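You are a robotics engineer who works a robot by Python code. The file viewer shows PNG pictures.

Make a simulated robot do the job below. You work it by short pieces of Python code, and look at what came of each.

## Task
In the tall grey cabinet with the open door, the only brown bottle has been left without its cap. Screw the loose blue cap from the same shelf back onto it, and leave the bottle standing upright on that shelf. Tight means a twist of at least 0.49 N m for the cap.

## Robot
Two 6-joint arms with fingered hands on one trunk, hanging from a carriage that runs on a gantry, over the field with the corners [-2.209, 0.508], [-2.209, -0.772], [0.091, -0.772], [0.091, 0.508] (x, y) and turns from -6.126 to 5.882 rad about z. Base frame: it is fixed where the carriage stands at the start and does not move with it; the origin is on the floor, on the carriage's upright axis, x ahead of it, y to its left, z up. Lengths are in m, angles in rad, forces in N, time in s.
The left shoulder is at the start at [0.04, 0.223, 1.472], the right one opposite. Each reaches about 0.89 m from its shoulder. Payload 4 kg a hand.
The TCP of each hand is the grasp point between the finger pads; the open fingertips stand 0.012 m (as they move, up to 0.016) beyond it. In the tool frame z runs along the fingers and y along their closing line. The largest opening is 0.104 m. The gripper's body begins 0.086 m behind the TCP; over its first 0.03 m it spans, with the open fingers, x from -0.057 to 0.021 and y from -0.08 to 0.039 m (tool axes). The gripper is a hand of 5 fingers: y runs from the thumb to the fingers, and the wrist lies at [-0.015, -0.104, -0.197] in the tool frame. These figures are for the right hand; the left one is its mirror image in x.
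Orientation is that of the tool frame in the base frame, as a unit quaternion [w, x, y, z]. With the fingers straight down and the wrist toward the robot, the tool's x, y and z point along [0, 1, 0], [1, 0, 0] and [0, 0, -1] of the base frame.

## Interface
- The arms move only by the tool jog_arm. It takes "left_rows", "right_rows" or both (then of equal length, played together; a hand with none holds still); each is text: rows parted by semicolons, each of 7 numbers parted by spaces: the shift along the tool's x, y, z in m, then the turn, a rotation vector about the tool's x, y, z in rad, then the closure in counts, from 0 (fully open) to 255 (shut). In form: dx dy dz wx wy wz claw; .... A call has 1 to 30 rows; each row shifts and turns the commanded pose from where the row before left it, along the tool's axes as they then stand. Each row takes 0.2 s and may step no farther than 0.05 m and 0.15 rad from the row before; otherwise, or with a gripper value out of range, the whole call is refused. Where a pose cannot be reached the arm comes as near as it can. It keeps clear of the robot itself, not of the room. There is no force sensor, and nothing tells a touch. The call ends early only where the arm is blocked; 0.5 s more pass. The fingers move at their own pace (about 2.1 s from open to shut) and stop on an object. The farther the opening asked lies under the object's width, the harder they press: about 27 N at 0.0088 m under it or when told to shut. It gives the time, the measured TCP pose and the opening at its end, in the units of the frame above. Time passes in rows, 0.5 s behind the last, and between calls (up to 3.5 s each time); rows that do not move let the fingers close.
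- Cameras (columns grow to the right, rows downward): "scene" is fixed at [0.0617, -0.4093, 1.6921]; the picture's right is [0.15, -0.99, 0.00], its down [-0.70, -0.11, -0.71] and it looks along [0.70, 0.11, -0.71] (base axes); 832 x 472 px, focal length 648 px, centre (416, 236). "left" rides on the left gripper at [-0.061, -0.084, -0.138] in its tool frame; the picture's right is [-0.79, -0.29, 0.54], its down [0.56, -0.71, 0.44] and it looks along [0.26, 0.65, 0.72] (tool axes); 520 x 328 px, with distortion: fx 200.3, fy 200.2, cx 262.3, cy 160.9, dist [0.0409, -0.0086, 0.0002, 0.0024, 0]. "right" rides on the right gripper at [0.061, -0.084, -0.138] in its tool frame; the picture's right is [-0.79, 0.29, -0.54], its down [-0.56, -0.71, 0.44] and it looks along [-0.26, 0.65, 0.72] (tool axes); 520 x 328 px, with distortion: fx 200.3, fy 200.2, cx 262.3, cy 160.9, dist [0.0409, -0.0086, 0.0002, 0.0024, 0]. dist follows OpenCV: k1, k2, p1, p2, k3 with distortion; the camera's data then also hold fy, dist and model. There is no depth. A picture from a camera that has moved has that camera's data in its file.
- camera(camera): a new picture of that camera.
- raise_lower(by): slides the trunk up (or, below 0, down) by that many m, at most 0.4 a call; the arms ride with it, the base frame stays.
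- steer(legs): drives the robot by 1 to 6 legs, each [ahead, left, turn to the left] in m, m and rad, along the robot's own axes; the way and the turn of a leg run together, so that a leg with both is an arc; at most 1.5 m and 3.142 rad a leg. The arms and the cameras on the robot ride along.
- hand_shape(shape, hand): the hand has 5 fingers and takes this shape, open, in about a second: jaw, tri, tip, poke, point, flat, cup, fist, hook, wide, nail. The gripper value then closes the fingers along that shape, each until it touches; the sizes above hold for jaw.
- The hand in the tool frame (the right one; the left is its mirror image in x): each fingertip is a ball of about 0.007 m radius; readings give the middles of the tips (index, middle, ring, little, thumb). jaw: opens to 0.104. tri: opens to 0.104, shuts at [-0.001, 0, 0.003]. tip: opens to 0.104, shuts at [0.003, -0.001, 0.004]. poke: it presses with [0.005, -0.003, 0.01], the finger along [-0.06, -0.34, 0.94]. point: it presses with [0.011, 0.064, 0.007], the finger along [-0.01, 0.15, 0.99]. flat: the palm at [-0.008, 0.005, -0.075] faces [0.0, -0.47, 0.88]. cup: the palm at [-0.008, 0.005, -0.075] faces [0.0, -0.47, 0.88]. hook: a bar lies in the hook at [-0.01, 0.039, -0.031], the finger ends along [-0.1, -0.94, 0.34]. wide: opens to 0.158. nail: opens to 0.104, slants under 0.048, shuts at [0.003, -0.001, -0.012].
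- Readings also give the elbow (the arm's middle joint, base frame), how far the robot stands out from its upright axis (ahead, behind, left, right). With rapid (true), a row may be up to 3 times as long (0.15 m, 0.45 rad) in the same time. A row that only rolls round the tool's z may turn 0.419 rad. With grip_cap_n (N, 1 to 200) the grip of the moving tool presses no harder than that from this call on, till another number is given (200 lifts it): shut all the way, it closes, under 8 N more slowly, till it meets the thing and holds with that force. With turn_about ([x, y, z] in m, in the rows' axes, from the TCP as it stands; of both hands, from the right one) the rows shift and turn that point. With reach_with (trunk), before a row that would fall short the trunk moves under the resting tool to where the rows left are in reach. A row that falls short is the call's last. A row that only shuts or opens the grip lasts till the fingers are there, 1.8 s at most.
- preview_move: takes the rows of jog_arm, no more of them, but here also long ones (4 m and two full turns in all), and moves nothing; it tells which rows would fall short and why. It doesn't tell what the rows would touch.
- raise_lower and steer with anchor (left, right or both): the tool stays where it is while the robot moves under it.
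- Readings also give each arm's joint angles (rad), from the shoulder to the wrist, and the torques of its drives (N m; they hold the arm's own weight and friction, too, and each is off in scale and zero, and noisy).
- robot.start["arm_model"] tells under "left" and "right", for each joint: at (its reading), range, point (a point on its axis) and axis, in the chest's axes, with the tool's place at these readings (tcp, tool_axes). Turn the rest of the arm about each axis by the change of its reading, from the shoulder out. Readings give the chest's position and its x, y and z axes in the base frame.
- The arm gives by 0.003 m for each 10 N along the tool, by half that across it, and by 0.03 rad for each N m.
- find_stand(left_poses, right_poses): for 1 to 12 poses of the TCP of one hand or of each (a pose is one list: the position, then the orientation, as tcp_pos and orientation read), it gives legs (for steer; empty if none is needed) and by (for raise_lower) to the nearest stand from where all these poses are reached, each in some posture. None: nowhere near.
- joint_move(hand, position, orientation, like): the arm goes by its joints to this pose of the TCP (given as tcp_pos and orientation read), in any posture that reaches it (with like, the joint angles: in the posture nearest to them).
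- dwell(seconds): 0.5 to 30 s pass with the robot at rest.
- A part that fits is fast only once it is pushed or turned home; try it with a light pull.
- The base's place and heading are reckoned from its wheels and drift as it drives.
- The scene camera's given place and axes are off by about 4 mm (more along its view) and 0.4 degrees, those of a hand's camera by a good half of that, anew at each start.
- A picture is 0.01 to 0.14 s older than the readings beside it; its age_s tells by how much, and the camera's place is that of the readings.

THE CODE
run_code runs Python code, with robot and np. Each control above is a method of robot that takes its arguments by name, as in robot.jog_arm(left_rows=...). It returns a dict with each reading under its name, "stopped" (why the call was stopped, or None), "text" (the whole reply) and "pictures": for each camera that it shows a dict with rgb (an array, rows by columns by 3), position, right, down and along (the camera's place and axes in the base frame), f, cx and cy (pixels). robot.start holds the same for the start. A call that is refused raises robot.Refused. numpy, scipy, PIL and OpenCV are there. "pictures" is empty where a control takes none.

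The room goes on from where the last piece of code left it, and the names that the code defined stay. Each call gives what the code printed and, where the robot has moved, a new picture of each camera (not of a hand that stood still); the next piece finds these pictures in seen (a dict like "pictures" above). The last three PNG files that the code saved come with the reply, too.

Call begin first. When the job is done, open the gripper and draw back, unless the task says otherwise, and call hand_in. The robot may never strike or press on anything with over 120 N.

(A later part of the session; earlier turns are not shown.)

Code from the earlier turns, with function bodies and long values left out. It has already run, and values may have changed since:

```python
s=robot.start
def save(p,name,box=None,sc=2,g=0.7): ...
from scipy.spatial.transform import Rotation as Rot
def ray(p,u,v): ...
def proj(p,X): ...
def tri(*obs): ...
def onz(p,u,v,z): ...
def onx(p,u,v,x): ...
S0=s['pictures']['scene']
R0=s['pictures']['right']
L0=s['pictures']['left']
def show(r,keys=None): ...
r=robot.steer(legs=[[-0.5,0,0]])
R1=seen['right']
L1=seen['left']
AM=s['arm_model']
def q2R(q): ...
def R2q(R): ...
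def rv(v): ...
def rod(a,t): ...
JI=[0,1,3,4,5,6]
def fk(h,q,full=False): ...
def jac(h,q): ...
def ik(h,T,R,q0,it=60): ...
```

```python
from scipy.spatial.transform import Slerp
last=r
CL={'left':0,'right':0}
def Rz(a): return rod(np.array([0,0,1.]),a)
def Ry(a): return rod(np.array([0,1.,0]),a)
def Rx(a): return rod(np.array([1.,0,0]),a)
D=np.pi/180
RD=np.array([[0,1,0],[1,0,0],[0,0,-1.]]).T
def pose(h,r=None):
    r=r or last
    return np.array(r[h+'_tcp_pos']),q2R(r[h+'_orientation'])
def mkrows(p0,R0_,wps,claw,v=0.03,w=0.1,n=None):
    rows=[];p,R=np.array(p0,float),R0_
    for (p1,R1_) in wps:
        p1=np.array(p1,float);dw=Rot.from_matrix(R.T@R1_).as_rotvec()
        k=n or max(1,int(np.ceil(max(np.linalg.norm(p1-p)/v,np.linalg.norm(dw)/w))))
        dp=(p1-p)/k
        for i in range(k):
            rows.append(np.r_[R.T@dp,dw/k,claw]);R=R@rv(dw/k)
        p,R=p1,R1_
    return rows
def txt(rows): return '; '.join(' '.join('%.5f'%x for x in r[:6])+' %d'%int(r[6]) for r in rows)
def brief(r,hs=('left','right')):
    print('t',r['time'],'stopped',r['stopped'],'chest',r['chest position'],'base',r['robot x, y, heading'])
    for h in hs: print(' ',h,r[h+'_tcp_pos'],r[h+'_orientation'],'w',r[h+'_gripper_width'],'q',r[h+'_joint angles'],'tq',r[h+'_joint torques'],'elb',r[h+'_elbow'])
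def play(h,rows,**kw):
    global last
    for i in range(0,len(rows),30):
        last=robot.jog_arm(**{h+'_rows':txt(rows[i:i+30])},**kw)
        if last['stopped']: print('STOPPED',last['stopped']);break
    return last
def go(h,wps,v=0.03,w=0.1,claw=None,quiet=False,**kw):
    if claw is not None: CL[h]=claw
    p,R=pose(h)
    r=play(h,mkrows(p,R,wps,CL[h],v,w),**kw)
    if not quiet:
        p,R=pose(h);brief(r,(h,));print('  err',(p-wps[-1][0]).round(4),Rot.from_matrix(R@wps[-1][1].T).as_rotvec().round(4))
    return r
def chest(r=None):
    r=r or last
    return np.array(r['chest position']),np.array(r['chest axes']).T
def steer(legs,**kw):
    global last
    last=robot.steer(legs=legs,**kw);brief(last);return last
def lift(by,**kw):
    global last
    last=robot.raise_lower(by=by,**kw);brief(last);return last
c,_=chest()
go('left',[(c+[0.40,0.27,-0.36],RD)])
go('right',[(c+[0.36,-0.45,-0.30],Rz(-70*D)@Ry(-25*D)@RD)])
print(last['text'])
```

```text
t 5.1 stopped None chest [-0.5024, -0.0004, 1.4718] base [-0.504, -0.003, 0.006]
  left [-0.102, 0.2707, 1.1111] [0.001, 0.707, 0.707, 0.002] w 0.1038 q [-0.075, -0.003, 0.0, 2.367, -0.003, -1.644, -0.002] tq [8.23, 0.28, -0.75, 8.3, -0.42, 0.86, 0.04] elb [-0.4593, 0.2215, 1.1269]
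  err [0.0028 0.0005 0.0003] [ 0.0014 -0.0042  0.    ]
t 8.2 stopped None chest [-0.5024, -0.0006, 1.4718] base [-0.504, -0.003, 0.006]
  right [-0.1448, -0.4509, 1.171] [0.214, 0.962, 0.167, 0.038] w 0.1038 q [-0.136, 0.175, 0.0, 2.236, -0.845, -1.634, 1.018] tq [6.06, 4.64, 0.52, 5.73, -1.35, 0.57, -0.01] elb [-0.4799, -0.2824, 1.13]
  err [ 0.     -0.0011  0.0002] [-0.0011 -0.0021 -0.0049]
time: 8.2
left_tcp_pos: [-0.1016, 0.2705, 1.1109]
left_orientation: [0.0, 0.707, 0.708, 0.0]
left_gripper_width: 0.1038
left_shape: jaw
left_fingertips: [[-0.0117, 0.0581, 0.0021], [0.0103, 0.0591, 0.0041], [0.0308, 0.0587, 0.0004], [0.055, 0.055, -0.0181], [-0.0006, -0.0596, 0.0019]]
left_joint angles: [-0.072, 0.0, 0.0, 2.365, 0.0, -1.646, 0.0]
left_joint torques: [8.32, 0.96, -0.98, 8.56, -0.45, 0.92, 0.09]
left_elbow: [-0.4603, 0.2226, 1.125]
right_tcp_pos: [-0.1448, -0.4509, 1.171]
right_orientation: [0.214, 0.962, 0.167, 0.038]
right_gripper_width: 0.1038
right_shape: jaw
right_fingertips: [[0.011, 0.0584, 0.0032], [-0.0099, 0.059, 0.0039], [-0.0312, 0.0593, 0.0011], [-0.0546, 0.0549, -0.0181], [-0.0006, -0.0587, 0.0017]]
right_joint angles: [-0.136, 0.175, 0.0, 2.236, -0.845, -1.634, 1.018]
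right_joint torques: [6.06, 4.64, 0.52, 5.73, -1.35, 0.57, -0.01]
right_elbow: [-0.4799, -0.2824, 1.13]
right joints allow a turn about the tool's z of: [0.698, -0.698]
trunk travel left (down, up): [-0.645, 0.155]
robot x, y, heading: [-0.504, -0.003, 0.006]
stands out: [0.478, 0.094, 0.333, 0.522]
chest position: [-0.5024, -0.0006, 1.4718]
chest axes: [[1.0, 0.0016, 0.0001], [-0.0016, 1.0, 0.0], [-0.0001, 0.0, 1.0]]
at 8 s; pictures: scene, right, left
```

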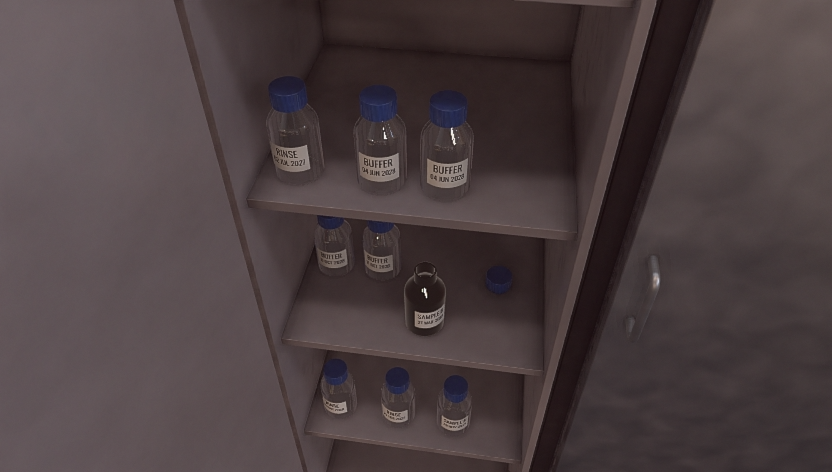

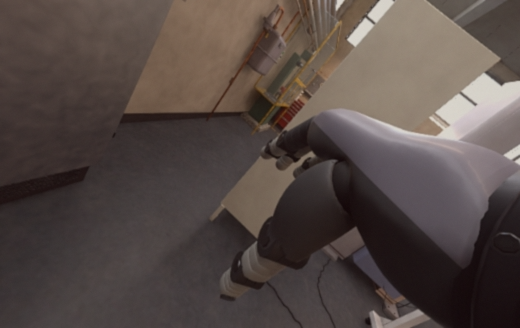

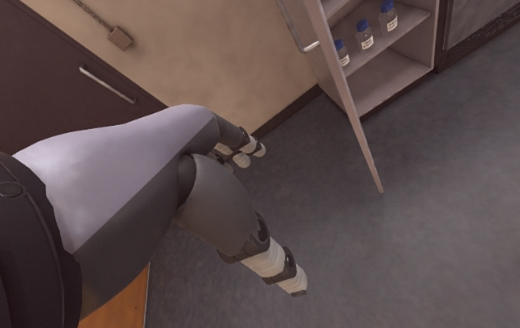

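```python
R2=seen['right'];save(R2,'a.png',sc=3)
for uv in[(211,221),(85,181),(0,201),(255,135),(300,327),(330,258),(380,300),(370,325)]: print(uv,onz(R2,*uv,0))
def side(h,yaw):
    # side grasp, index finger up; yaw = direction of tool z
    z=np.array([np.cos(yaw),np.sin(yaw),0]);x=np.array([0,0,1. if h=='right' else -1.])
    return np.array([x,np.cross(z,x),z]).T
def ikall(h,T,R,cpos,hd,n=12,seed=0):
    Rc=Rz(hd);Tl=Rc.T@(np.array(T)-cpos);Rl=Rc.T@R
    rg=np.array(AM[h]['range']);rng=np.random.default_rng(seed);out=[]
    for i in range(n):
        q0=rg[:,0]+(rg[:,1]-rg[:,0])*rng.random(7)
        if i==0:q0=np.array([0.3,0.1,0,1.5,0,-0.5,0])
        q,e,er=ik(h,Tl,Rl,q0)
        if e<1e-3 and er<5e-3 and not any(abs(q-o).max()<0.05 for o in out): out.append(q)
    return out
def rep(h,T,R,cpos,hd):
    for q in ikall(h,T,R,np.array(cpos),hd):
        P=fk(h,q,True)[2]@Rz(hd).T+cpos
        print('   q',q.round(2),'elb',P[2].round(3),'wr',P[4].round(3))
for cz in(1.05,1.15):
  for yaw in (20,37,50):
    print(cz,yaw);rep('right',[0.76,-0.315,0.847],side('right',yaw*D),[0.05,-0.32,cz],0)
for cz in(1.0,1.1,1.2):
  for cp,hd in(([0.08,-0.55],-30),([0.08,-0.50],-45)):
    print('cap',cz,cp,hd);rep('left',[0.868,-0.442,0.79],Rz(-25*D)@RD,cp+[cz],hd*D)
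```

```text
(211, 221) [-0.0571 -1.6256  0.    ]
(85, 181) [ 0.6803 -1.1336  0.    ]
(0, 201) [ 0.7077 -0.7957  0.    ]
(255, 135) [ 0.5783 -4.1502  0.    ]
(300, 327) [-1.0794 -1.4977  0.    ]
(330, 258) [-1.3965 -2.5665  0.    ]
(380, 300) [-2.1922 -2.661   0.    ]
(370, 325) [-1.9009 -2.1345  0.    ]
1.05 20
1.05 37
   q [ 0.38 -0.34  0.    1.52  2.75  0.34 -1.52] elb [ 0.239 -0.428  0.76 ] wr [ 0.54  -0.35   0.832]
1.05 50
   q [ 0.43 -0.22  0.    1.35 -2.64  0.27 -2.26] elb [ 0.256 -0.467  0.757] wr [ 0.553 -0.399  0.832]
1.15 20
1.15 37
   q [ 0.35 -0.32  0.    1.33  2.31  0.15 -1.05] elb [ 0.231 -0.436  0.853] wr [ 0.54  -0.35   0.832]
   q [ 0.38 -0.29  0.    1.03 -2.57 -0.2  -2.4 ] elb [ 0.242 -0.445  0.856] wr [ 0.54  -0.35   0.832]
1.15 50
cap 1.0 [0.08, -0.55] -30
   q [ 0.8   0.53  0.    1.44  0.47 -1.61  0.  ] elb [ 0.515 -0.344  0.813] wr [ 0.78  -0.384  0.987]
   q [-0.87  2.36  0.    1.28 -0.26  0.31  2.68] elb [ 0.526 -0.271  1.135] wr [ 0.78  -0.384  0.987]
   q [ 0.82  0.75  0.    1.19 -2.45  1.45  2.96] elb [ 0.52  -0.276  0.85 ] wr [ 0.78  -0.384  0.987]
cap 1.0 [0.08, -0.5] -45
   q [ 0.34  1.09  0.    1.71  0.85 -1.4   0.45] elb [ 0.54  -0.213  0.861] wr [ 0.78  -0.384  0.987]
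   q [-0.48  1.94  0.    1.34 -1.24  0.55 -2.94] elb [ 0.552 -0.203  1.097] wr [ 0.78  -0.384  0.987]
   q [-0.39  1.87  0.    1.75  1.24 -0.64  0.9 ] elb [ 0.545 -0.184  1.081] wr [ 0.78  -0.384  0.987]
cap 1.1 [0.08, -0.55] -30
   q [ 0.63  0.5   0.    1.38  0.46 -1.39 -0.02] elb [ 0.485 -0.336  0.875] wr [ 0.78  -0.384  0.987]
   q [ 0.66  0.71  0.    1.13 -2.43  1.24  2.93] elb [ 0.497 -0.273  0.913] wr [ 0.78  -0.384  0.987]
cap 1.1 [0.08, -0.5] -45
   q [ 0.2   0.97  0.    1.64  0.73 -1.21  0.42] elb [ 0.515 -0.218  0.916] wr [ 0.78  -0.384  0.987]
   q [-0.78  1.94  0.    1.65  0.84 -0.32  1.38] elb [ 0.57  -0.221  1.167] wr [ 0.78  -0.384  0.987]
cap 1.2 [0.08, -0.55] -30
   q [ 0.56  0.44  0.    1.19  0.43 -1.14 -0.08] elb [ 0.465 -0.344  0.953] wr [ 0.78  -0.384  0.987]
   q [ 0.58  0.64  0.    0.94 -2.43  1.    2.82] elb [ 0.482 -0.288  0.986] wr [ 0.78  -0.384  0.987]
cap 1.2 [0.08, -0.5] -45
   q [ 0.18  0.79  0.    1.45  0.6  -1.04  0.31] elb [ 0.491 -0.248  0.968] wr [ 0.78  -0.384  0.987]
at 8 s; pictures: a.png
```

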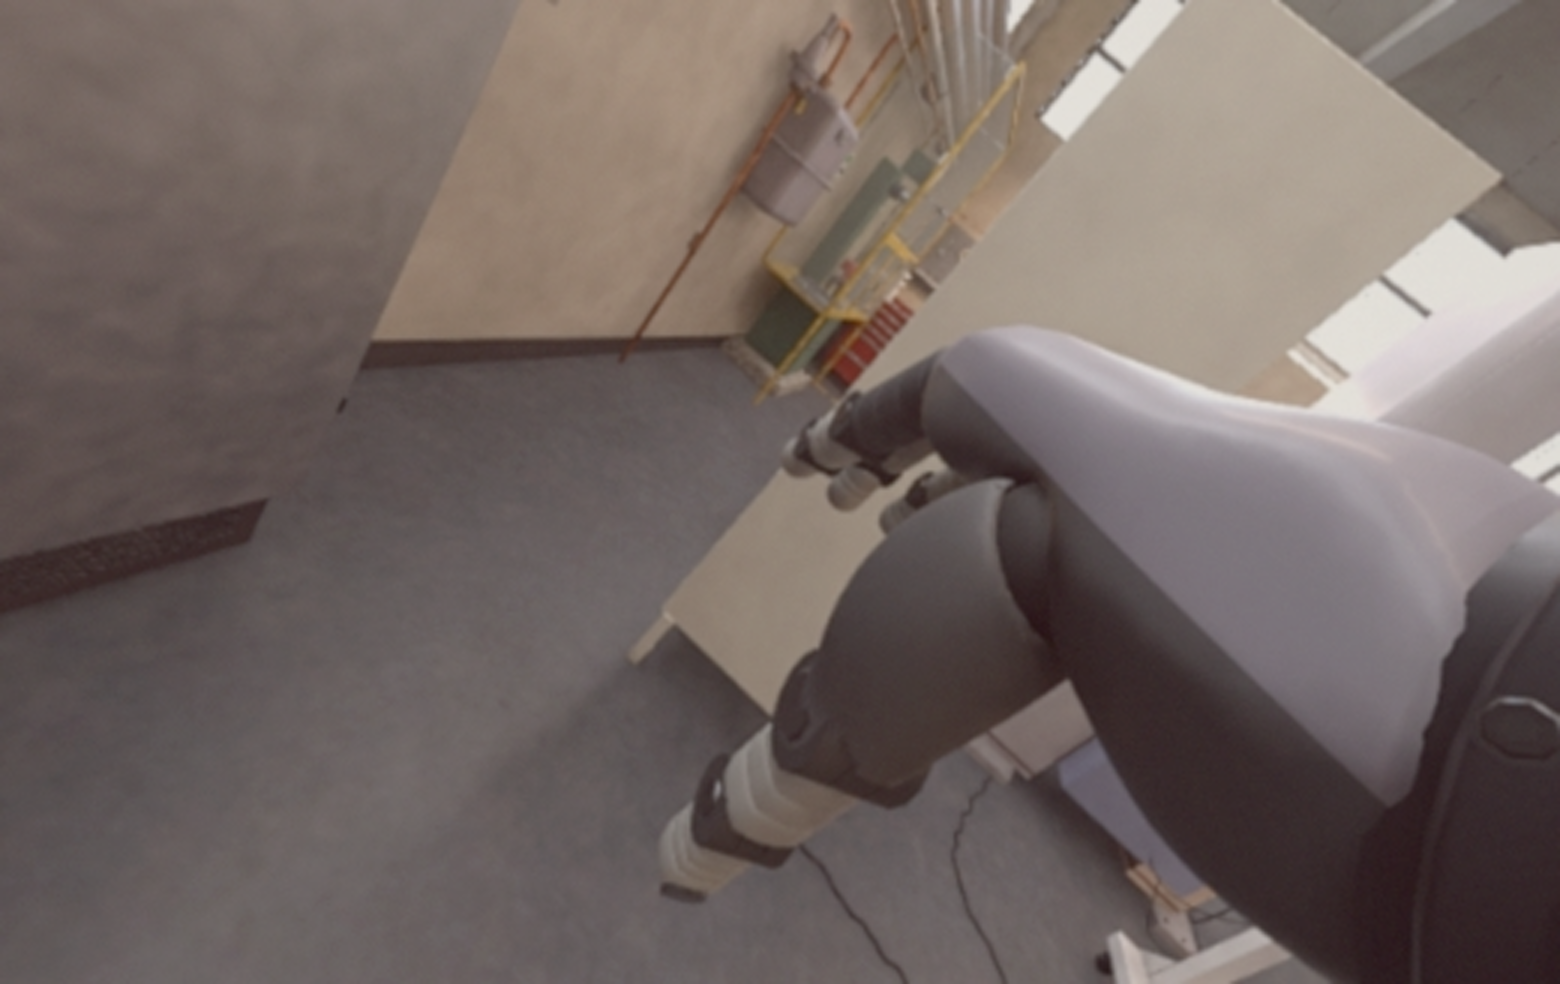

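```python
def track(h,poses,q0):
    q=np.array(q0,float);out=[]
    for T,R in poses:
        q1,e,er=ik(h,T,R,q,it=30)
        if e>1e-3 or er>5e-3 or abs(q1-q).max()>0.7 and len(out): break
        q=q1;out.append(q)
    return np.array(out)
def smin(h,q):
    J=jac(h,q)[0];J=np.diag([1,1,1,.25,.25,.25])@J
    return np.linalg.svd(J,compute_uv=False)[-1]
for bx in(0.42,0.5,0.58):
 for by in(-0.05,0.05,0.15):
  for bz in(-0.3,-0.2):
    T=np.array([bx,by,bz+0.08])
    q0,e,er=ik('left',T,Rz(-20*D)@RD,[0.3,0.1,0,1.8,0,-1.5,0])
    if e>1e-3: print(bx,by,bz,'L none');continue
    a=track('left',[(T,Rz((-20+5*i)*D)@RD) for i in range(36)],q0)
    b=track('left',[(T,Rz((-20-5*i)*D)@RD) for i in range(36)],q0)
    o=[]
    for yaw in(45,60,75,90,105):
        qs=[q for q in ikall('right',[bx,by,bz],side('right',yaw*D),np.zeros(3),0,n=4) if q[1]<1.3]
        if qs:
            q=max(qs,key=lambda q:smin('right',q));o.append((yaw,round(smin('right',q),3),round(q[4],1),round(q[5],1)))
    print(bx,by,bz,'L yaw',-20+5*(len(a)-1),-20-5*(len(b)-1),'R',[tuple(float(x) for x in t) for t in o])
```

```text
0.42 -0.05 -0.3 L none
0.42 -0.05 -0.2 L none
0.42 0.05 -0.3 L none
0.42 0.05 -0.2 L none
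0.42 0.15 -0.3 L none
0.42 0.15 -0.2 L none
0.5 -0.05 -0.3 L none
0.5 -0.05 -0.2 L none
0.5 0.05 -0.3 L none
0.5 0.05 -0.2 L none
0.5 0.15 -0.3 L none
0.5 0.15 -0.2 L none
0.58 -0.05 -0.3 L none
0.58 -0.05 -0.2 L none
0.58 0.05 -0.3 L none
0.58 0.05 -0.2 L none
0.58 0.15 -0.3 L yaw -5 -50 R [(105.0, 0.075, 1.2, -1.1)]
0.58 0.15 -0.2 L none
at 8 s; pictures: none, as the robot has not moved
```

```python
import time
t0=time.time()
def yawrange(h,T,seeds):
    best=[]
    for y0 in(-80,-40,0) if h=='left' else (80,40,0):
        for sd in seeds:
            q0,e,er=ik(h,T,Rz(y0*D)@RD,sd,it=40)
            if e>1e-3 or er>5e-3: continue
            a=track(h,[(T,Rz((y0+10*i)*D)@RD) for i in range(18)],q0)
            b=track(h,[(T,Rz((y0-10*i)*D)@RD) for i in range(18)],q0)
            t=(y0+10*(len(a)-1),y0-10*(len(b)-1),round(float(q0[1]),1))
            if not any(t[:2]==u[:2] for u in best):best.append(t)
    return best
for bx in(0.45,0.55,0.63):
 for by in(0.0,0.1,0.2):
  for bz in(-0.45,-0.35):
    T=np.array([bx,by,bz+0.08])
    o=[]
    for yaw in(60,75,90,105,120):
        qs=[q for q in ikall('right',[bx,by,bz],side('right',yaw*D),np.zeros(3),0,n=3)]
        if qs:
            q=max(qs,key=lambda q:smin('right',q));o.append((yaw,round(smin('right',q),3),round(q[1],1),round(q[4],1),round(q[5],1)))
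    print(bx,by,bz,'L',yawrange('left',T,[[0.3,0.1,0,1.8,0,-1.5,0]]),'R',[tuple(float(x) for x in t) for t in o])
print(time.time()-t0)
```

```text
0.45 0.0 -0.45 L [] R [(60.0, 0.037, -0.3, 1.7, -0.5), (75.0, 0.056, -0.1, 1.6, -0.7), (90.0, 0.072, -0.1, 1.6, -0.9), (105.0, 0.08, -0.0, 1.6, -1.2), (120.0, 0.068, 0.0, 1.6, -1.5)]
0.45 0.0 -0.35 L [] R [(75.0, 0.076, -0.3, 1.1, -0.8), (90.0, 0.084, -0.1, 1.3, -1.0), (105.0, 0.096, -0.0, 1.4, -1.2), (120.0, 0.102, -0.0, 1.5, -1.5)]
0.45 0.1 -0.45 L [] R [(75.0, 0.057, -0.4, 1.4, -0.7), (90.0, 0.07, -0.3, 1.4, -0.9), (105.0, 0.075, -0.2, 1.4, -1.1), (120.0, 0.061, -0.2, 1.4, -1.4)]
0.45 0.1 -0.35 L [] R [(105.0, 0.097, -0.3, 1.2, -1.2), (120.0, 0.098, -0.3, 1.3, -1.4)]
0.45 0.2 -0.45 L [(0, -80, 0.2)] R [(105.0, 0.062, -0.4, 1.3, -1.0), (120.0, 0.035, -0.3, 1.4, -1.2)]
0.45 0.2 -0.35 L [] R []
0.55 0.0 -0.45 L [] R [(60.0, 0.03, -0.2, 1.7, -0.4), (75.0, 0.049, -0.1, 1.6, -0.6), (90.0, 0.058, -0.0, 1.7, -0.9), (105.0, 0.038, 0.0, 1.7, -1.2)]
0.55 0.0 -0.35 L [] R [(75.0, 0.069, -0.2, 1.1, -0.7), (90.0, 0.077, -0.1, 1.3, -0.9), (105.0, 0.081, -0.0, 1.5, -1.2), (120.0, 0.062, -0.0, 1.6, -1.4)]
0.55 0.1 -0.45 L [(-30, -90, -0.2)] R [(60.0, 0.025, -0.4, 1.8, -0.4), (75.0, 0.043, -0.3, 1.5, -0.6), (90.0, 0.05, -0.2, 1.5, -0.8), (105.0, 0.023, -0.2, 1.6, -1.1)]
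0.55 0.1 -0.35 L [(-40, -60, -0.4)] R [(90.0, 0.077, -0.3, 1.1, -0.9), (105.0, 0.077, -0.2, 1.3, -1.1), (120.0, 0.054, -0.2, 1.4, -1.3)]
0.55 0.2 -0.45 L [(40, -90, 0.1)] R [(90.0, 0.027, -0.4, 1.7, -0.7)]
0.55 0.2 -0.35 L [(20, -60, -0.0)] R [(120.0, 0.019, -0.3, 1.4, -1.2)]
0.63 0.0 -0.45 L [(-60, -100, -0.3)] R [(60.0, 0.024, -0.1, 1.9, -0.4), (75.0, 0.035, -0.1, 1.8, -0.7)]
0.63 0.0 -0.35 L [(-60, -110, -0.3)] R [(60.0, 0.048, -0.3, 0.9, -0.4), (75.0, 0.058, -0.2, 1.2, -0.7), (90.0, 0.063, -0.1, 1.4, -0.9), (105.0, 0.041, -0.0, 1.6, -1.2)]
0.63 0.1 -0.45 L [(-10, -110, -0.1)] R [(60.0, 0.021, -0.3, 2.4, -0.4), (75.0, 0.02, -0.2, 2.0, -0.6)]
0.63 0.1 -0.35 L [(-20, -120, -0.1)] R [(75.0, 0.053, -0.4, 1.1, -0.6), (90.0, 0.056, -0.3, 1.3, -0.8), (105.0, 0.028, -0.2, 1.5, -1.1)]
0.63 0.2 -0.45 L [(90, -100, 0.1), (110, -100, -0.0)] R []
0.63 0.2 -0.35 L [(90, -90, 0.1), (100, -90, -0.0)] R [(90.0, 0.037, -0.4, 1.3, -0.7)]
12.971245050430298
at 8 s; pictures: none, as the robot has not moved
```

```python
t0=time.time()
seeds=[[0.3,0.1,0,1.8,0,-1.5,0],[-0.3,1.3,0,1.8,0.8,-0.8,0.8],[0.8,1.5,0,1.8,1.2,-1.5,0]]
for bx in(0.40,0.48,0.56):
 for by in(-0.05,0.05,0.13,0.2):
  for bz in(-0.5,-0.4,-0.25):
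    T=np.array([bx,by,bz+0.08])
    L=yawrange('left',T,seeds)
    if not L: continue
    o=[]
    for yaw in(60,75,90,105,120):
        qs=[q for q in ikall('right',[bx,by,bz],side('right',yaw*D),np.zeros(3),0,n=3)]
        if qs:
            q=max(qs,key=lambda q:smin('right',q));o.append((yaw,round(smin('right',q),3),round(q[1],1),round(q[5],1)))
    print(bx,by,bz,'L',L,'R',[tuple(float(x) for x in t) for t in o])
print(time.time()-t0)
```

```text
0.4 0.13 -0.5 L [(-40, -80, -0.2)] R [(75.0, 0.05, -0.4, -0.7), (90.0, 0.063, -0.3, -0.9), (105.0, 0.066, -0.3, -1.1), (120.0, 0.049, -0.2, -1.3)]
0.4 0.2 -0.5 L [(0, -90, 0.2)] R [(105.0, 0.053, -0.4, -1.0), (120.0, 0.021, -0.3, -1.2)]
0.4 0.2 -0.4 L [(-10, -70, -0.0), (-20, -40, 2.5)] R []
0.48 0.05 -0.5 L [(-70, -100, -0.4)] R [(60.0, 0.034, -0.2, -0.5), (75.0, 0.047, -0.2, -0.7), (90.0, 0.056, -0.1, -0.9), (105.0, 0.044, -0.1, -1.2)]
0.48 0.13 -0.5 L [(-30, -90, -0.1)] R [(60.0, 0.033, -0.4, -0.5), (75.0, 0.04, -0.3, -0.6), (90.0, 0.047, -0.3, -0.8), (105.0, 0.028, -0.2, -1.1)]
0.48 0.13 -0.4 L [(-40, -50, -0.3)] R [(105.0, 0.08, -0.3, -1.1), (120.0, 0.068, -0.3, -1.3)]
0.48 0.2 -0.5 L [(20, -90, 0.1)] R [(75.0, 0.029, -0.4, -0.6), (90.0, 0.029, -0.4, -0.8)]
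0.48 0.2 -0.4 L [(0, -70, -0.0)] R [(120.0, 0.052, -0.4, -1.2)]
0.56 0.05 -0.5 L [(-50, -140, -0.3)] R [(60.0, 0.03, -0.2, -0.5), (75.0, 0.034, -0.1, -0.7), (90.0, 0.01, -0.1, -1.0)]
0.56 0.05 -0.4 L [(-60, -90, -0.3)] R [(75.0, 0.056, -0.3, -0.6), (90.0, 0.066, -0.2, -0.9), (105.0, 0.06, -0.1, -1.1)]
0.56 0.13 -0.5 L [(-10, -120, -0.1)] R [(60.0, 0.021, -0.3, -0.6), (75.0, 0.017, -0.2, -0.7)]
0.56 0.13 -0.4 L [(-20, -80, -0.1)] R [(90.0, 0.06, -0.3, -0.8), (105.0, 0.05, -0.2, -1.0)]
0.56 0.2 -0.5 L [(90, -110, 0.1), (120, -110, -0.0)] R []
0.56 0.2 -0.4 L [(30, -80, 0.1)] R [(105.0, 0.028, -0.3, -0.9)]
0.56 0.2 -0.25 L [(30, 0, -0.3)] R []
19.5310697555542
at 8 s; pictures: none, as the robot has not moved
```

```python
c,_=chest()
def chk(h,wps,n=12,r=None,start=None,verbose=True):
    r=r or last;c,Rc=chest(r);p,R=start or pose(h,r);ps=[]
    for p1,R1_ in wps:
        p1=np.array(p1,float);dw=Rot.from_matrix(R.T@R1_).as_rotvec()
        for i in range(1,n+1): ps.append((Rc.T@(p+(p1-p)*i/n-c),Rc.T@R@rv(dw*i/n)))
        p,R=p1,R1_
    qs=track(h,ps,r[h+'_joint angles'])
    if verbose: print('chk',h,len(qs),'/',len(ps),'smin',round(min(smin(h,q) for q in qs),3) if len(qs) else None,'qend',qs[-1].round(2) if len(qs) else None)
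    return len(qs)==len(ps)
w=[(c+[0.34,0.24,-0.48],Rz(-10*D)@RD)]
if chk('left',w): go('left',w)
w=[(c+[0.45,-0.30,-0.10],Ry(-65*D)@RD)]
if chk('right',w): go('right',w)
p=robot.camera(camera='right')['pictures']['right']
print(proj(p,S0['position']))
```

```text
chk left 12 / 12 smin 0.065 qend [-0.4  -0.07  0.    2.24  0.07 -1.21 -0.23]
t 9.7 stopped None chest [-0.5023, -0.0007, 1.4718] base [-0.504, -0.003, 0.006]
  left [-0.1625, 0.2381, 0.9921] [0.002, 0.765, 0.644, -0.002] w 0.1038 q [-0.398, -0.07, 0.0, 2.243, 0.079, -1.213, -0.225] tq [3.55, -0.43, -0.85, 10.29, -0.51, 0.8, 0.1] elb [-0.5676, 0.1987, 1.1467]
  err [-0.0001 -0.0013  0.0003] [-0.0056  0.0005  0.0032]
chk right 6 / 12 smin 0.054 qend [-0.25  0.02  0.    2.5  -0.73 -1.    0.68]
[[ 32051.84427569 -95703.61125496]]
at 10 s; pictures: scene, left
```

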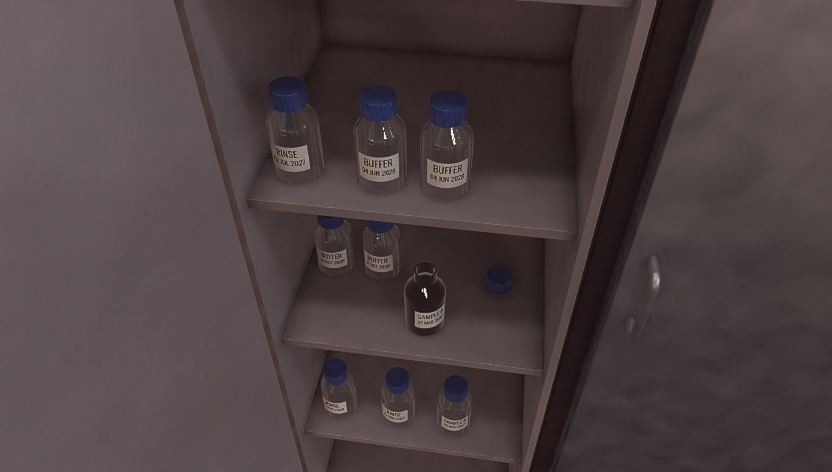

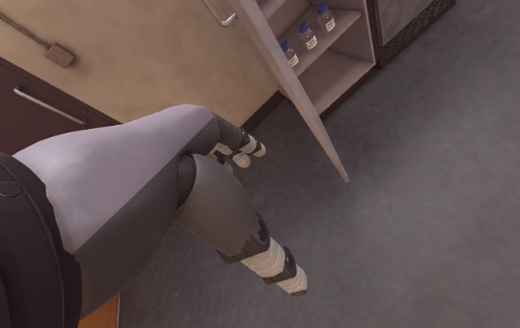

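```python
w=[(c+[0.53,-0.33,-0.02],Ry(-80*D)@RD)]
if chk('right',w): go('right',w)
p=robot.camera(camera='right')['pictures']['right']
print(proj(p,S0['position']));save(p,'a.png',sc=3)
```

```text
chk right 12 / 12 smin 0.011 qend [ 0.05  0.57  0.    2.21 -0.69 -0.36  1.18]
t 13.4 stopped None chest [-0.5025, -0.0004, 1.4718] base [-0.504, -0.003, 0.006]
  right [0.027, -0.3294, 1.4505] [0.455, 0.541, 0.543, 0.454] w 0.1038 q [0.047, 0.567, 0.0, 2.211, -0.689, -0.353, 1.182] tq [8.91, 8.24, 0.41, 5.36, -0.54, 0.35, 0.11] elb [-0.4187, -0.4081, 1.1833]
  err [-0.0006  0.0012 -0.0013] [-0.0029  0.0006  0.0013]
[[343.15977696 104.49705987]]
at 13 s; pictures: scene, right, a.png
```

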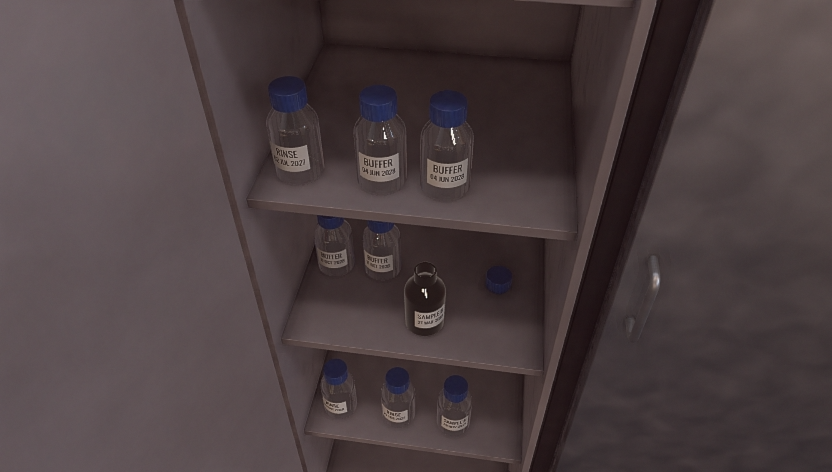

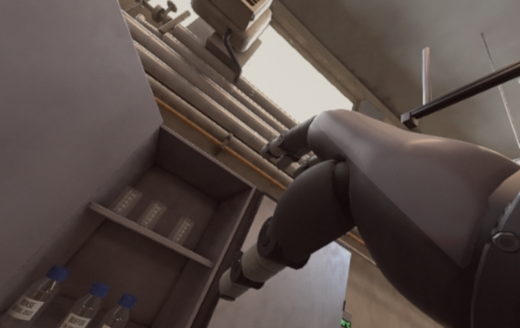

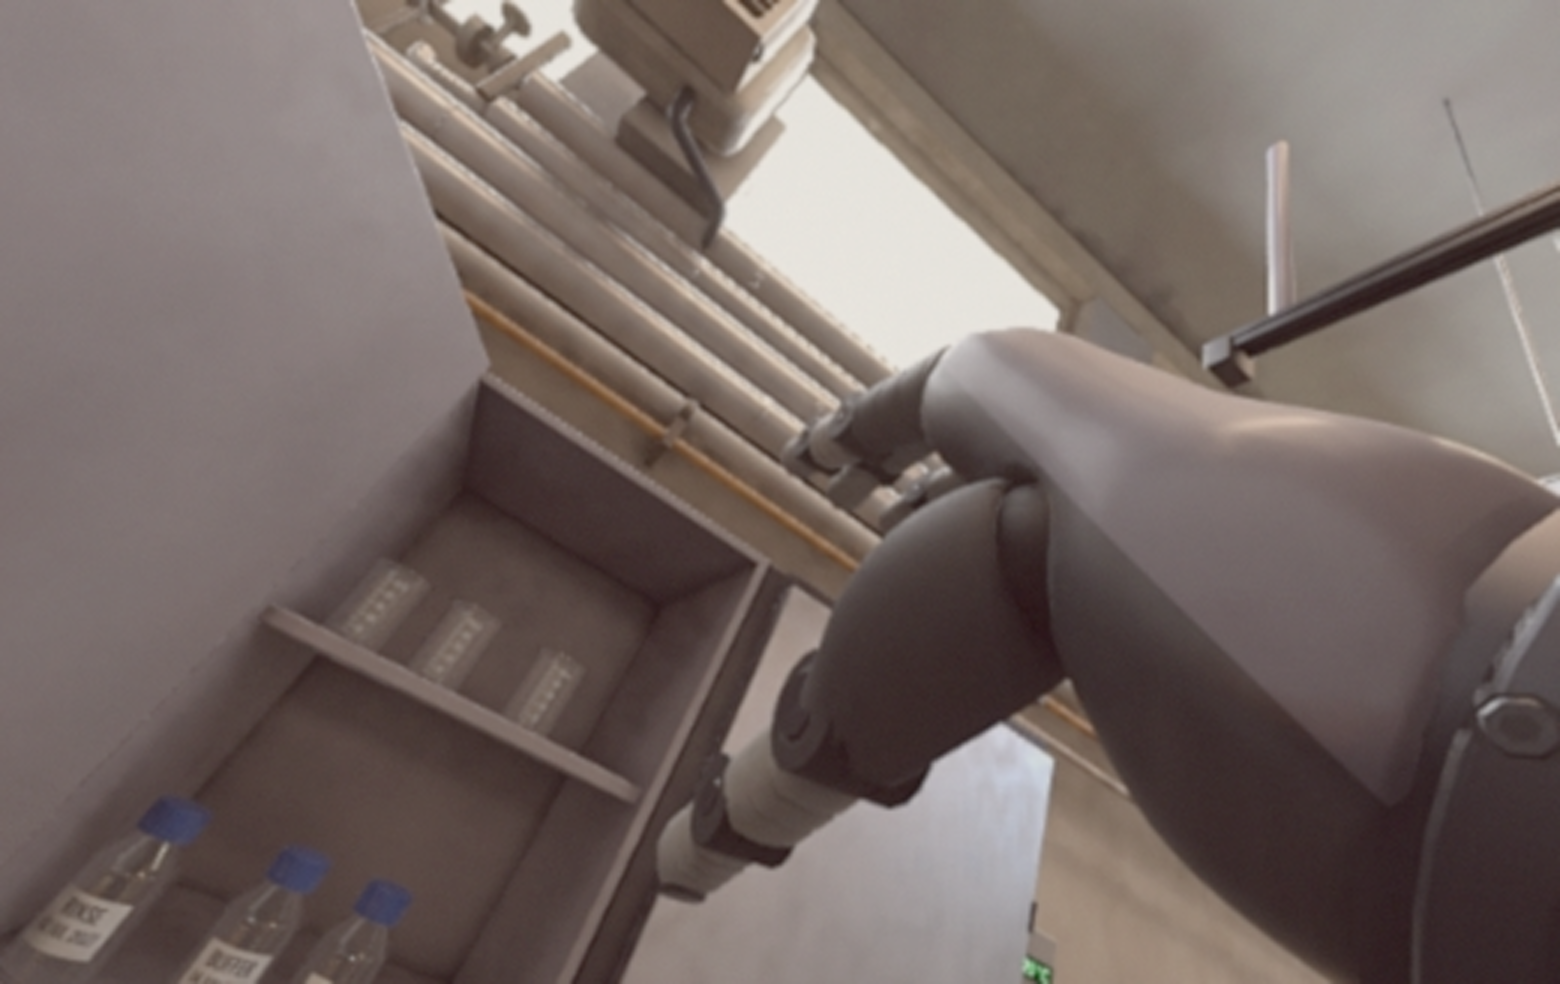

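```python
c,Rc=chest()
T=c+[0.45,-0.10,-0.30];R=side('right',70*D)
qs=ikall('right',T,R,c,0,n=8);print([q.round(2) for q in qs])
q=[q for q in qs if q[5]<0][0]
last=robot.joint_move(hand='right',position=list(T),orientation=list(R2q(R)),like=list(q));brief(last)
lift(-0.30)
steer([[0,-0.37,0]])
show(last,['stands'])
```

```text
[array([-0.31, -0.01,  0.  ,  2.22,  1.09, -0.66,  0.57])]
t 16.1 stopped None chest [-0.5025, -0.0006, 1.4718] base [-0.504, -0.003, 0.006]
  left [-0.1644, 0.2389, 0.992] [0.002, 0.765, 0.644, -0.002] w 0.1038 q [-0.398, -0.068, 0.0, 2.243, 0.079, -1.215, -0.223] tq [2.58, -0.41, -0.72, 10.12, -0.45, 0.95, 0.03] elb [-0.5668, 0.1994, 1.1446]
  right [-0.0524, -0.1002, 1.1718] [-0.405, 0.579, 0.405, 0.58] w 0.1038 q [-0.307, -0.012, 0.0, 2.217, 1.093, -0.661, 0.569] tq [4.92, 0.44, 0.35, 8.07, 0.03, 0.5, -0.01] elb [-0.5382, -0.2188, 1.134]
t 20.4 stopped None chest [-0.5023, -0.0004, 1.1727] base [-0.504, -0.003, 0.006]
  left [-0.1632, 0.2405, 0.6923] [0.002, 0.765, 0.644, -0.002] w 0.1038 q [-0.398, -0.07, 0.0, 2.244, 0.079, -1.215, -0.223] tq [3.48, -0.31, -0.76, 9.54, -0.44, 1.0, 0.06] elb [-0.5702, 0.2009, 0.8458]
  right [-0.0533, -0.1021, 0.8734] [-0.405, 0.579, 0.405, 0.58] w 0.1038 q [-0.307, -0.009, 0.0, 2.218, 1.091, -0.661, 0.574] tq [4.44, 0.2, 0.33, 7.53, 0.22, 0.66, -0.11] elb [-0.5364, -0.2203, 0.8381]
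t 22.6 stopped None chest [-0.5029, -0.3701, 1.1721] base [-0.5035, -0.3682, 0.001]
  left [-0.1639, -0.1305, 0.6923] [0.003, 0.766, 0.643, -0.003] w 0.1038 q [-0.398, -0.07, 0.0, 2.243, 0.077, -1.215, -0.225] tq [3.3, 0.02, -0.77, 10.15, -0.5, 0.93, 0.05] elb [-0.5687, -0.1703, 0.8454]
  right [-0.0512, -0.4707, 0.8727] [-0.405, 0.579, 0.406, 0.579] w 0.1038 q [-0.307, -0.007, 0.0, 2.217, 1.093, -0.66, 0.572] tq [4.5, -1.05, 0.23, 7.92, 0.18, 0.48, -0.06] elb [-0.5382, -0.5903, 0.839]
stands out [0.519, 0.126, 0.311, 0.311]
at 23 s; pictures: scene, right, left
```

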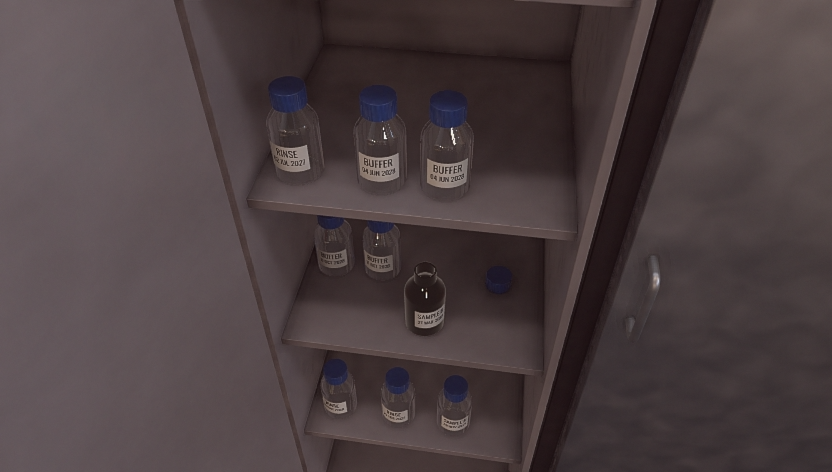

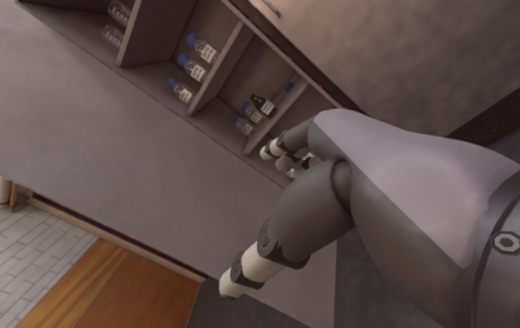

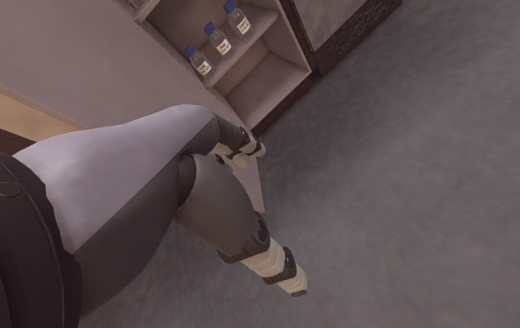

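```python
B=np.array([0.753,-0.319])
for cy,hd in((-0.38,0),(-0.36,-5),(-0.42,5),(-0.33,-10)):
 for cz in(1.0,1.08,1.17):
  o=[]
  for yaw in(50,57,65):
    R=side('right',yaw*D);T=np.r_[B,0.85]+0.015*R[:,2];cp=np.array([0.085,cy,cz]);Rc=Rz(hd*D)
    q,e,er=ik('right',Rc.T@(T-cp),Rc.T@R,[0.4,-0.2,0,1.4,1.0,-0.6,0.5])
    o.append((yaw,round(e,3),round(smin('right',q),3),q[[1,3,4,5]].round(2).tolist()))
  print(cy,hd,cz,[(a,float(b),float(c_),d) for a,b,c_,d in o])
steer([[0.35,0,0]])
```

```text
-0.38 0 1.0 [(50, 0.173, 0.069, [-0.4, 1.65, -0.2, -0.51]), (57, 0.142, 0.088, [-0.4, 1.66, 0.04, -0.62]), (65, 0.1, 0.096, [-0.4, 1.65, 0.26, -0.72])]
-0.38 0 1.08 [(50, 0.139, 0.043, [-0.4, 1.49, -0.05, -0.3]), (57, 0.107, 0.065, [-0.4, 1.52, 0.25, -0.43]), (65, 0.064, 0.074, [-0.4, 1.52, 0.48, -0.56])]
-0.38 0 1.17 [(50, 0.089, 0.019, [-0.4, 1.28, 0.41, -0.09]), (57, 0.049, 0.036, [-0.4, 1.32, 0.72, -0.25]), (65, 0.004, 0.046, [-0.4, 1.31, 0.9, -0.4])]
-0.36 -5 1.0 [(50, 0.202, 0.08, [-0.4, 1.66, -0.1, -0.57]), (57, 0.168, 0.094, [-0.4, 1.65, 0.1, -0.67]), (65, 0.124, 0.097, [-0.4, 1.62, 0.32, -0.77])]
-0.36 -5 1.08 [(50, 0.164, 0.057, [-0.4, 1.5, 0.1, -0.37]), (57, 0.129, 0.07, [-0.4, 1.51, 0.33, -0.49]), (65, 0.085, 0.076, [-0.4, 1.48, 0.54, -0.61])]
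-0.36 -5 1.17 [(50, 0.104, 0.028, [-0.4, 1.28, 0.62, -0.17]), (57, 0.065, 0.039, [-0.4, 1.28, 0.81, -0.31]), (65, 0.021, 0.047, [-0.4, 1.25, 0.96, -0.45])]
-0.42 5 1.0 [(50, 0.164, 0.05, [-0.4, 1.59, -0.39, -0.43]), (57, 0.139, 0.077, [-0.4, 1.64, -0.09, -0.54]), (65, 0.1, 0.092, [-0.4, 1.65, 0.16, -0.66])]
-0.42 5 1.08 [(50, 0.124, 0.011, [-0.4, 1.37, -0.53, -0.16]), (57, 0.106, 0.053, [-0.4, 1.5, 0.09, -0.35]), (65, 0.066, 0.069, [-0.4, 1.52, 0.38, -0.49])]
-0.42 5 1.17 [(50, 0.081, 0.014, [-0.4, 1.29, 0.47, -0.05]), (57, 0.053, 0.027, [-0.4, 1.3, 0.56, -0.16]), (65, 0.008, 0.041, [-0.4, 1.32, 0.82, -0.32])]
-0.33 -10 1.0 [(50, 0.217, 0.09, [-0.4, 1.66, -0.01, -0.64]), (57, 0.18, 0.098, [-0.4, 1.64, 0.18, -0.73]), (65, 0.135, 0.098, [-0.4, 1.59, 0.38, -0.81])]
-0.33 -10 1.08 [(50, 0.176, 0.066, [-0.4, 1.5, 0.22, -0.44]), (57, 0.139, 0.074, [-0.4, 1.49, 0.42, -0.55]), (65, 0.094, 0.077, [-0.4, 1.44, 0.61, -0.66])]
-0.33 -10 1.17 [(50, 0.11, 0.034, [-0.4, 1.26, 0.74, -0.24]), (57, 0.071, 0.042, [-0.4, 1.24, 0.89, -0.37]), (65, 0.027, 0.049, [-0.4, 1.19, 1.02, -0.51])]
t 25.4 stopped None chest [-0.158, -0.3665, 1.1712] base [-0.1558, -0.3642, 0.003]
  left [0.1809, -0.126, 0.6923] [0.001, 0.765, 0.644, -0.003] w 0.1038 q [-0.398, -0.07, 0.0, 2.243, 0.079, -1.215, -0.223] tq [2.83, -1.03, -0.84, 9.9, -0.49, 0.98, 0.01] elb [-0.2213, -0.1678, 0.8428]
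  right [0.293, -0.4663, 0.8711] [-0.405, 0.578, 0.406, 0.58] w 0.1038 q [-0.307, -0.007, 0.0, 2.217, 1.093, -0.66, 0.572] tq [3.93, -0.18, 0.22, 8.1, 0.12, 0.6, -0.06] elb [-0.1917, -0.5861, 0.8351]
at 25 s; pictures: scene, right, left
```

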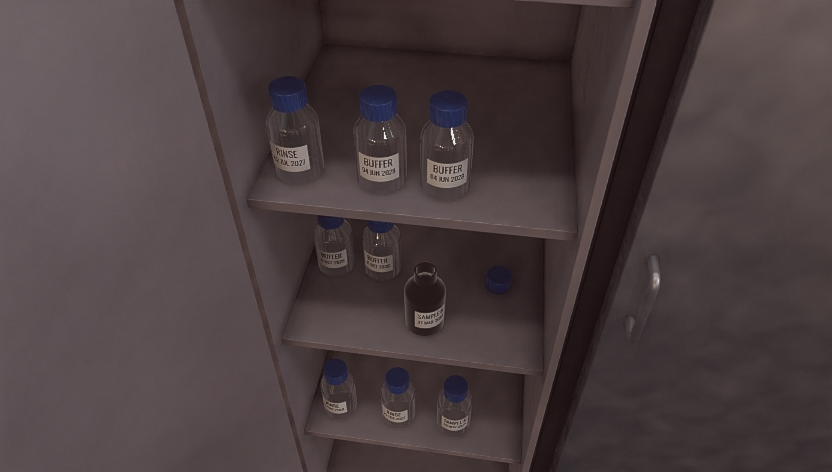

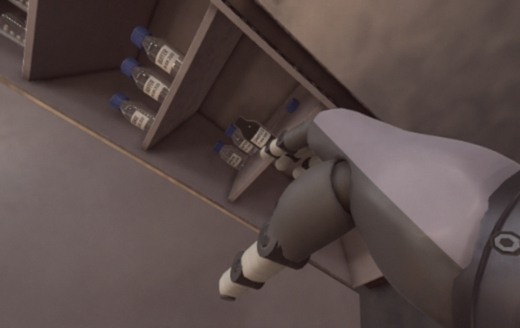

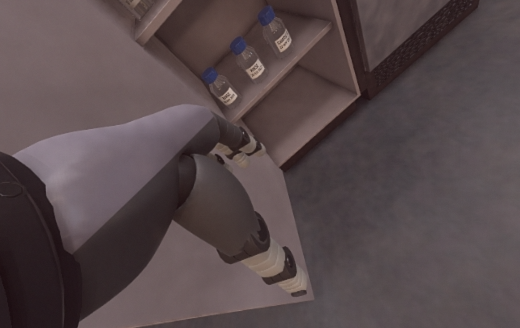

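```python
R3=seen['right'];save(R3,'a.png',box=(130,0,400,220),sc=5)
dA=np.array([0.195,0.084]);dB=np.array([0.67,-0.06]);dn=np.array([-(dB-dA)[1],(dB-dA)[0]]);dn/=-np.linalg.norm(dn)
def doord(p):
    t=np.clip((p[:2]-dA)@(dB-dA)/((dB-dA)@(dB-dA)),0,1);v=p[:2]-(dA+t*(dB-dA));return np.linalg.norm(v)*(1 if v@dn>=0 else -1)
Tl,Rl,Pl,_=fk('left',last['left_joint angles'],True)
lp=np.vstack([Pl,Tl,Tl+Rl@[0.05,0.06,0]])
res=[]
for cx in(0.0,0.08):
 for cy in(-0.30,-0.36,-0.42,-0.48):
  for hd in(10,20,30):
   for cz in(0.95,1.03):
    cp=np.array([cx,cy,cz]);Rc=Rz(hd*D)
    dd=min(abs(doord(Rc@p+cp)) for p in lp)
    R=side('right',55*D);T=np.r_[B,0.85]+0.015*R[:,2]
    q,e,er=ik('right',Rc.T@(T-cp),Rc.T@R,[0.2,-0.2,0,1.8,0.2,-0.6,1.3])
    if e<1e-3 and dd>0.07: print(cx,cy,hd,cz,'door',round(dd,3),'smin',round(smin('right',q),3),q.round(2))
```

```text
0.0 -0.42 20 0.95 door 0.073 smin 0.063 [ 0.61 -0.26  0.    1.5  -0.36 -0.54  1.67]
0.0 -0.42 20 1.03 door 0.073 smin 0.031 [ 0.52 -0.23  0.    1.35 -0.5  -0.32  1.84]
0.0 -0.48 20 0.95 door 0.13 smin 0.044 [ 0.67 -0.36  0.    1.31 -0.62 -0.44  1.86]
0.0 -0.48 20 1.03 door 0.13 smin 0.016 [ 0.59 -0.28  0.    1.12 -1.04 -0.22  2.36]
0.0 -0.48 30 0.95 door 0.109 smin 0.058 [ 0.59 -0.16  0.    1.51 -0.57 -0.57  1.93]
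0.0 -0.48 30 1.03 door 0.109 smin 0.03 [ 0.49 -0.11  0.    1.34 -0.85 -0.35  2.28]
0.08 -0.48 30 0.95 door 0.086 smin 0.066 [ 0.42 -0.35  0.    1.79 -0.59 -0.63  1.73]
0.08 -0.48 30 1.03 door 0.086 smin 0.037 [ 0.3  -0.28  0.    1.64 -0.78 -0.41  2.02]
at 25 s; pictures: a.png
```

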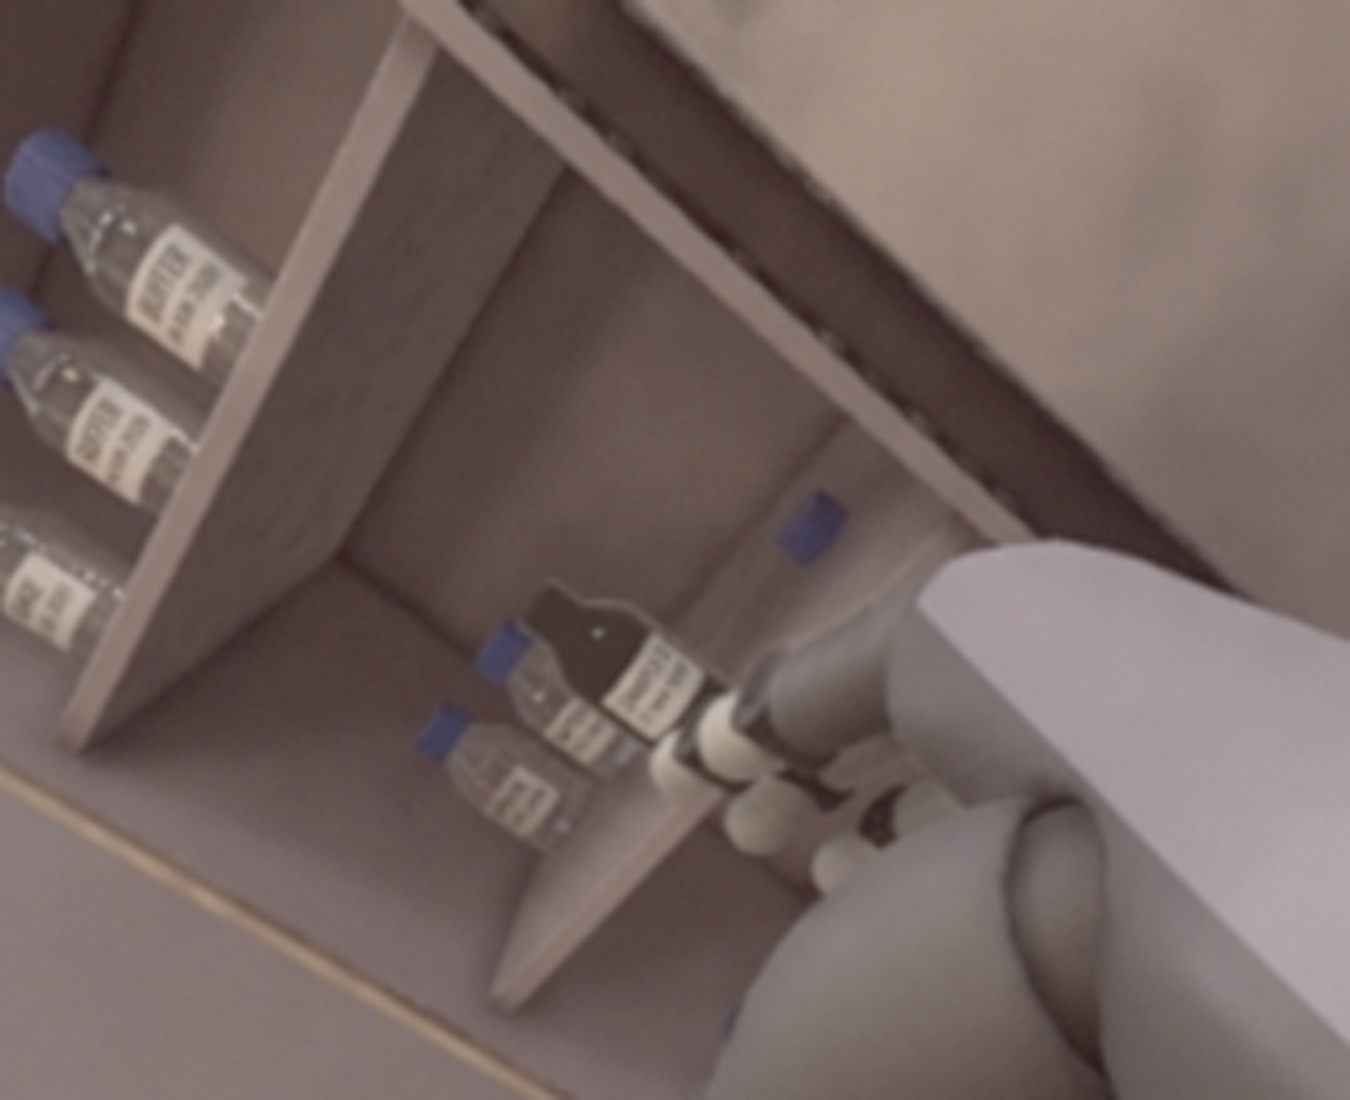

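```python
def simtrack(h,cp,hd,wps,q0,n=8):
    Rc=Rz(hd);ps=[];p,R=wps[0]
    q0,e,er=ik(h,Rc.T@(p-cp),Rc.T@R,q0)
    if e>1e-3: print('start fails',e,q0.round(2));return
    for p1,R1_ in wps[1:]:
        dw=Rot.from_matrix(R.T@R1_).as_rotvec()
        for i in range(1,n+1): ps.append((Rc.T@(p+(p1-p)*i/n-cp),Rc.T@R@rv(dw*i/n)))
        p,R=p1,R1_
    qs=track(h,ps,q0);print(len(qs),'/',len(ps),'q0',q0.round(2))
    for q in qs[n-1::n]:
        P=fk(h,q,True)[2]@Rc.T+cp
        print('   ',q.round(2),'smin',round(smin(h,q),3),'elb',P[2].round(3),'wr',P[4].round(3))
Rg=side('right',55*D);Tg=np.r_[B,0.85]+0.015*Rg[:,2]
for cp,hd in(([-0.02,-0.46,0.92],28),([-0.02,-0.42,0.92],25)):
    simtrack('right',np.array(cp),hd*D,[(Tg-0.075*Rg[:,2]-[0.15,0,0],Rg),(Tg-0.075*Rg[:,2],Rg),(Tg,Rg),(Tg+[0,0,0.02],Rg),(Tg+[-0.18,-0.04,0.02],Rg)],[0.2,-0.2,0,1.8,0.2,-0.6,1.3])
c,Rc=chest()
w=[(c+Rc@[0.24,0.23,-0.55],Rc@Rz(-15*D)@RD)]
if chk('left',w): go('left',w)
show(last,['stands'])
```

```text
start fails 0.034415004564966434 [ 0.26 -0.4   0.    2.29 -0.38 -0.87  1.24]
start fails 0.016922948518461323 [ 0.24 -0.4   0.    2.33 -0.28 -0.94  1.25]
chk left 12 / 12 smin 0.087 qend [-0.7  -0.06  0.    2.19  0.18 -0.87 -0.39]
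t 26.9 stopped None chest [-0.1575, -0.3665, 1.1712] base [-0.1556, -0.3642, 0.003]
  left [0.0814, -0.1353, 0.6211] [0.002, 0.791, 0.612, 0.0] w 0.1038 q [-0.703, -0.066, 0.0, 2.18, 0.183, -0.862, -0.391] tq [-1.81, -1.24, -0.65, 10.19, -0.47, 0.78, 0.09] elb [-0.3163, -0.1656, 0.8887]
  err [ 0.0003  0.0005 -0.    ] [-0.0032 -0.0027  0.0049]
stands out [0.519, 0.224, 0.316, 0.309]
at 27 s; pictures: scene, left
```

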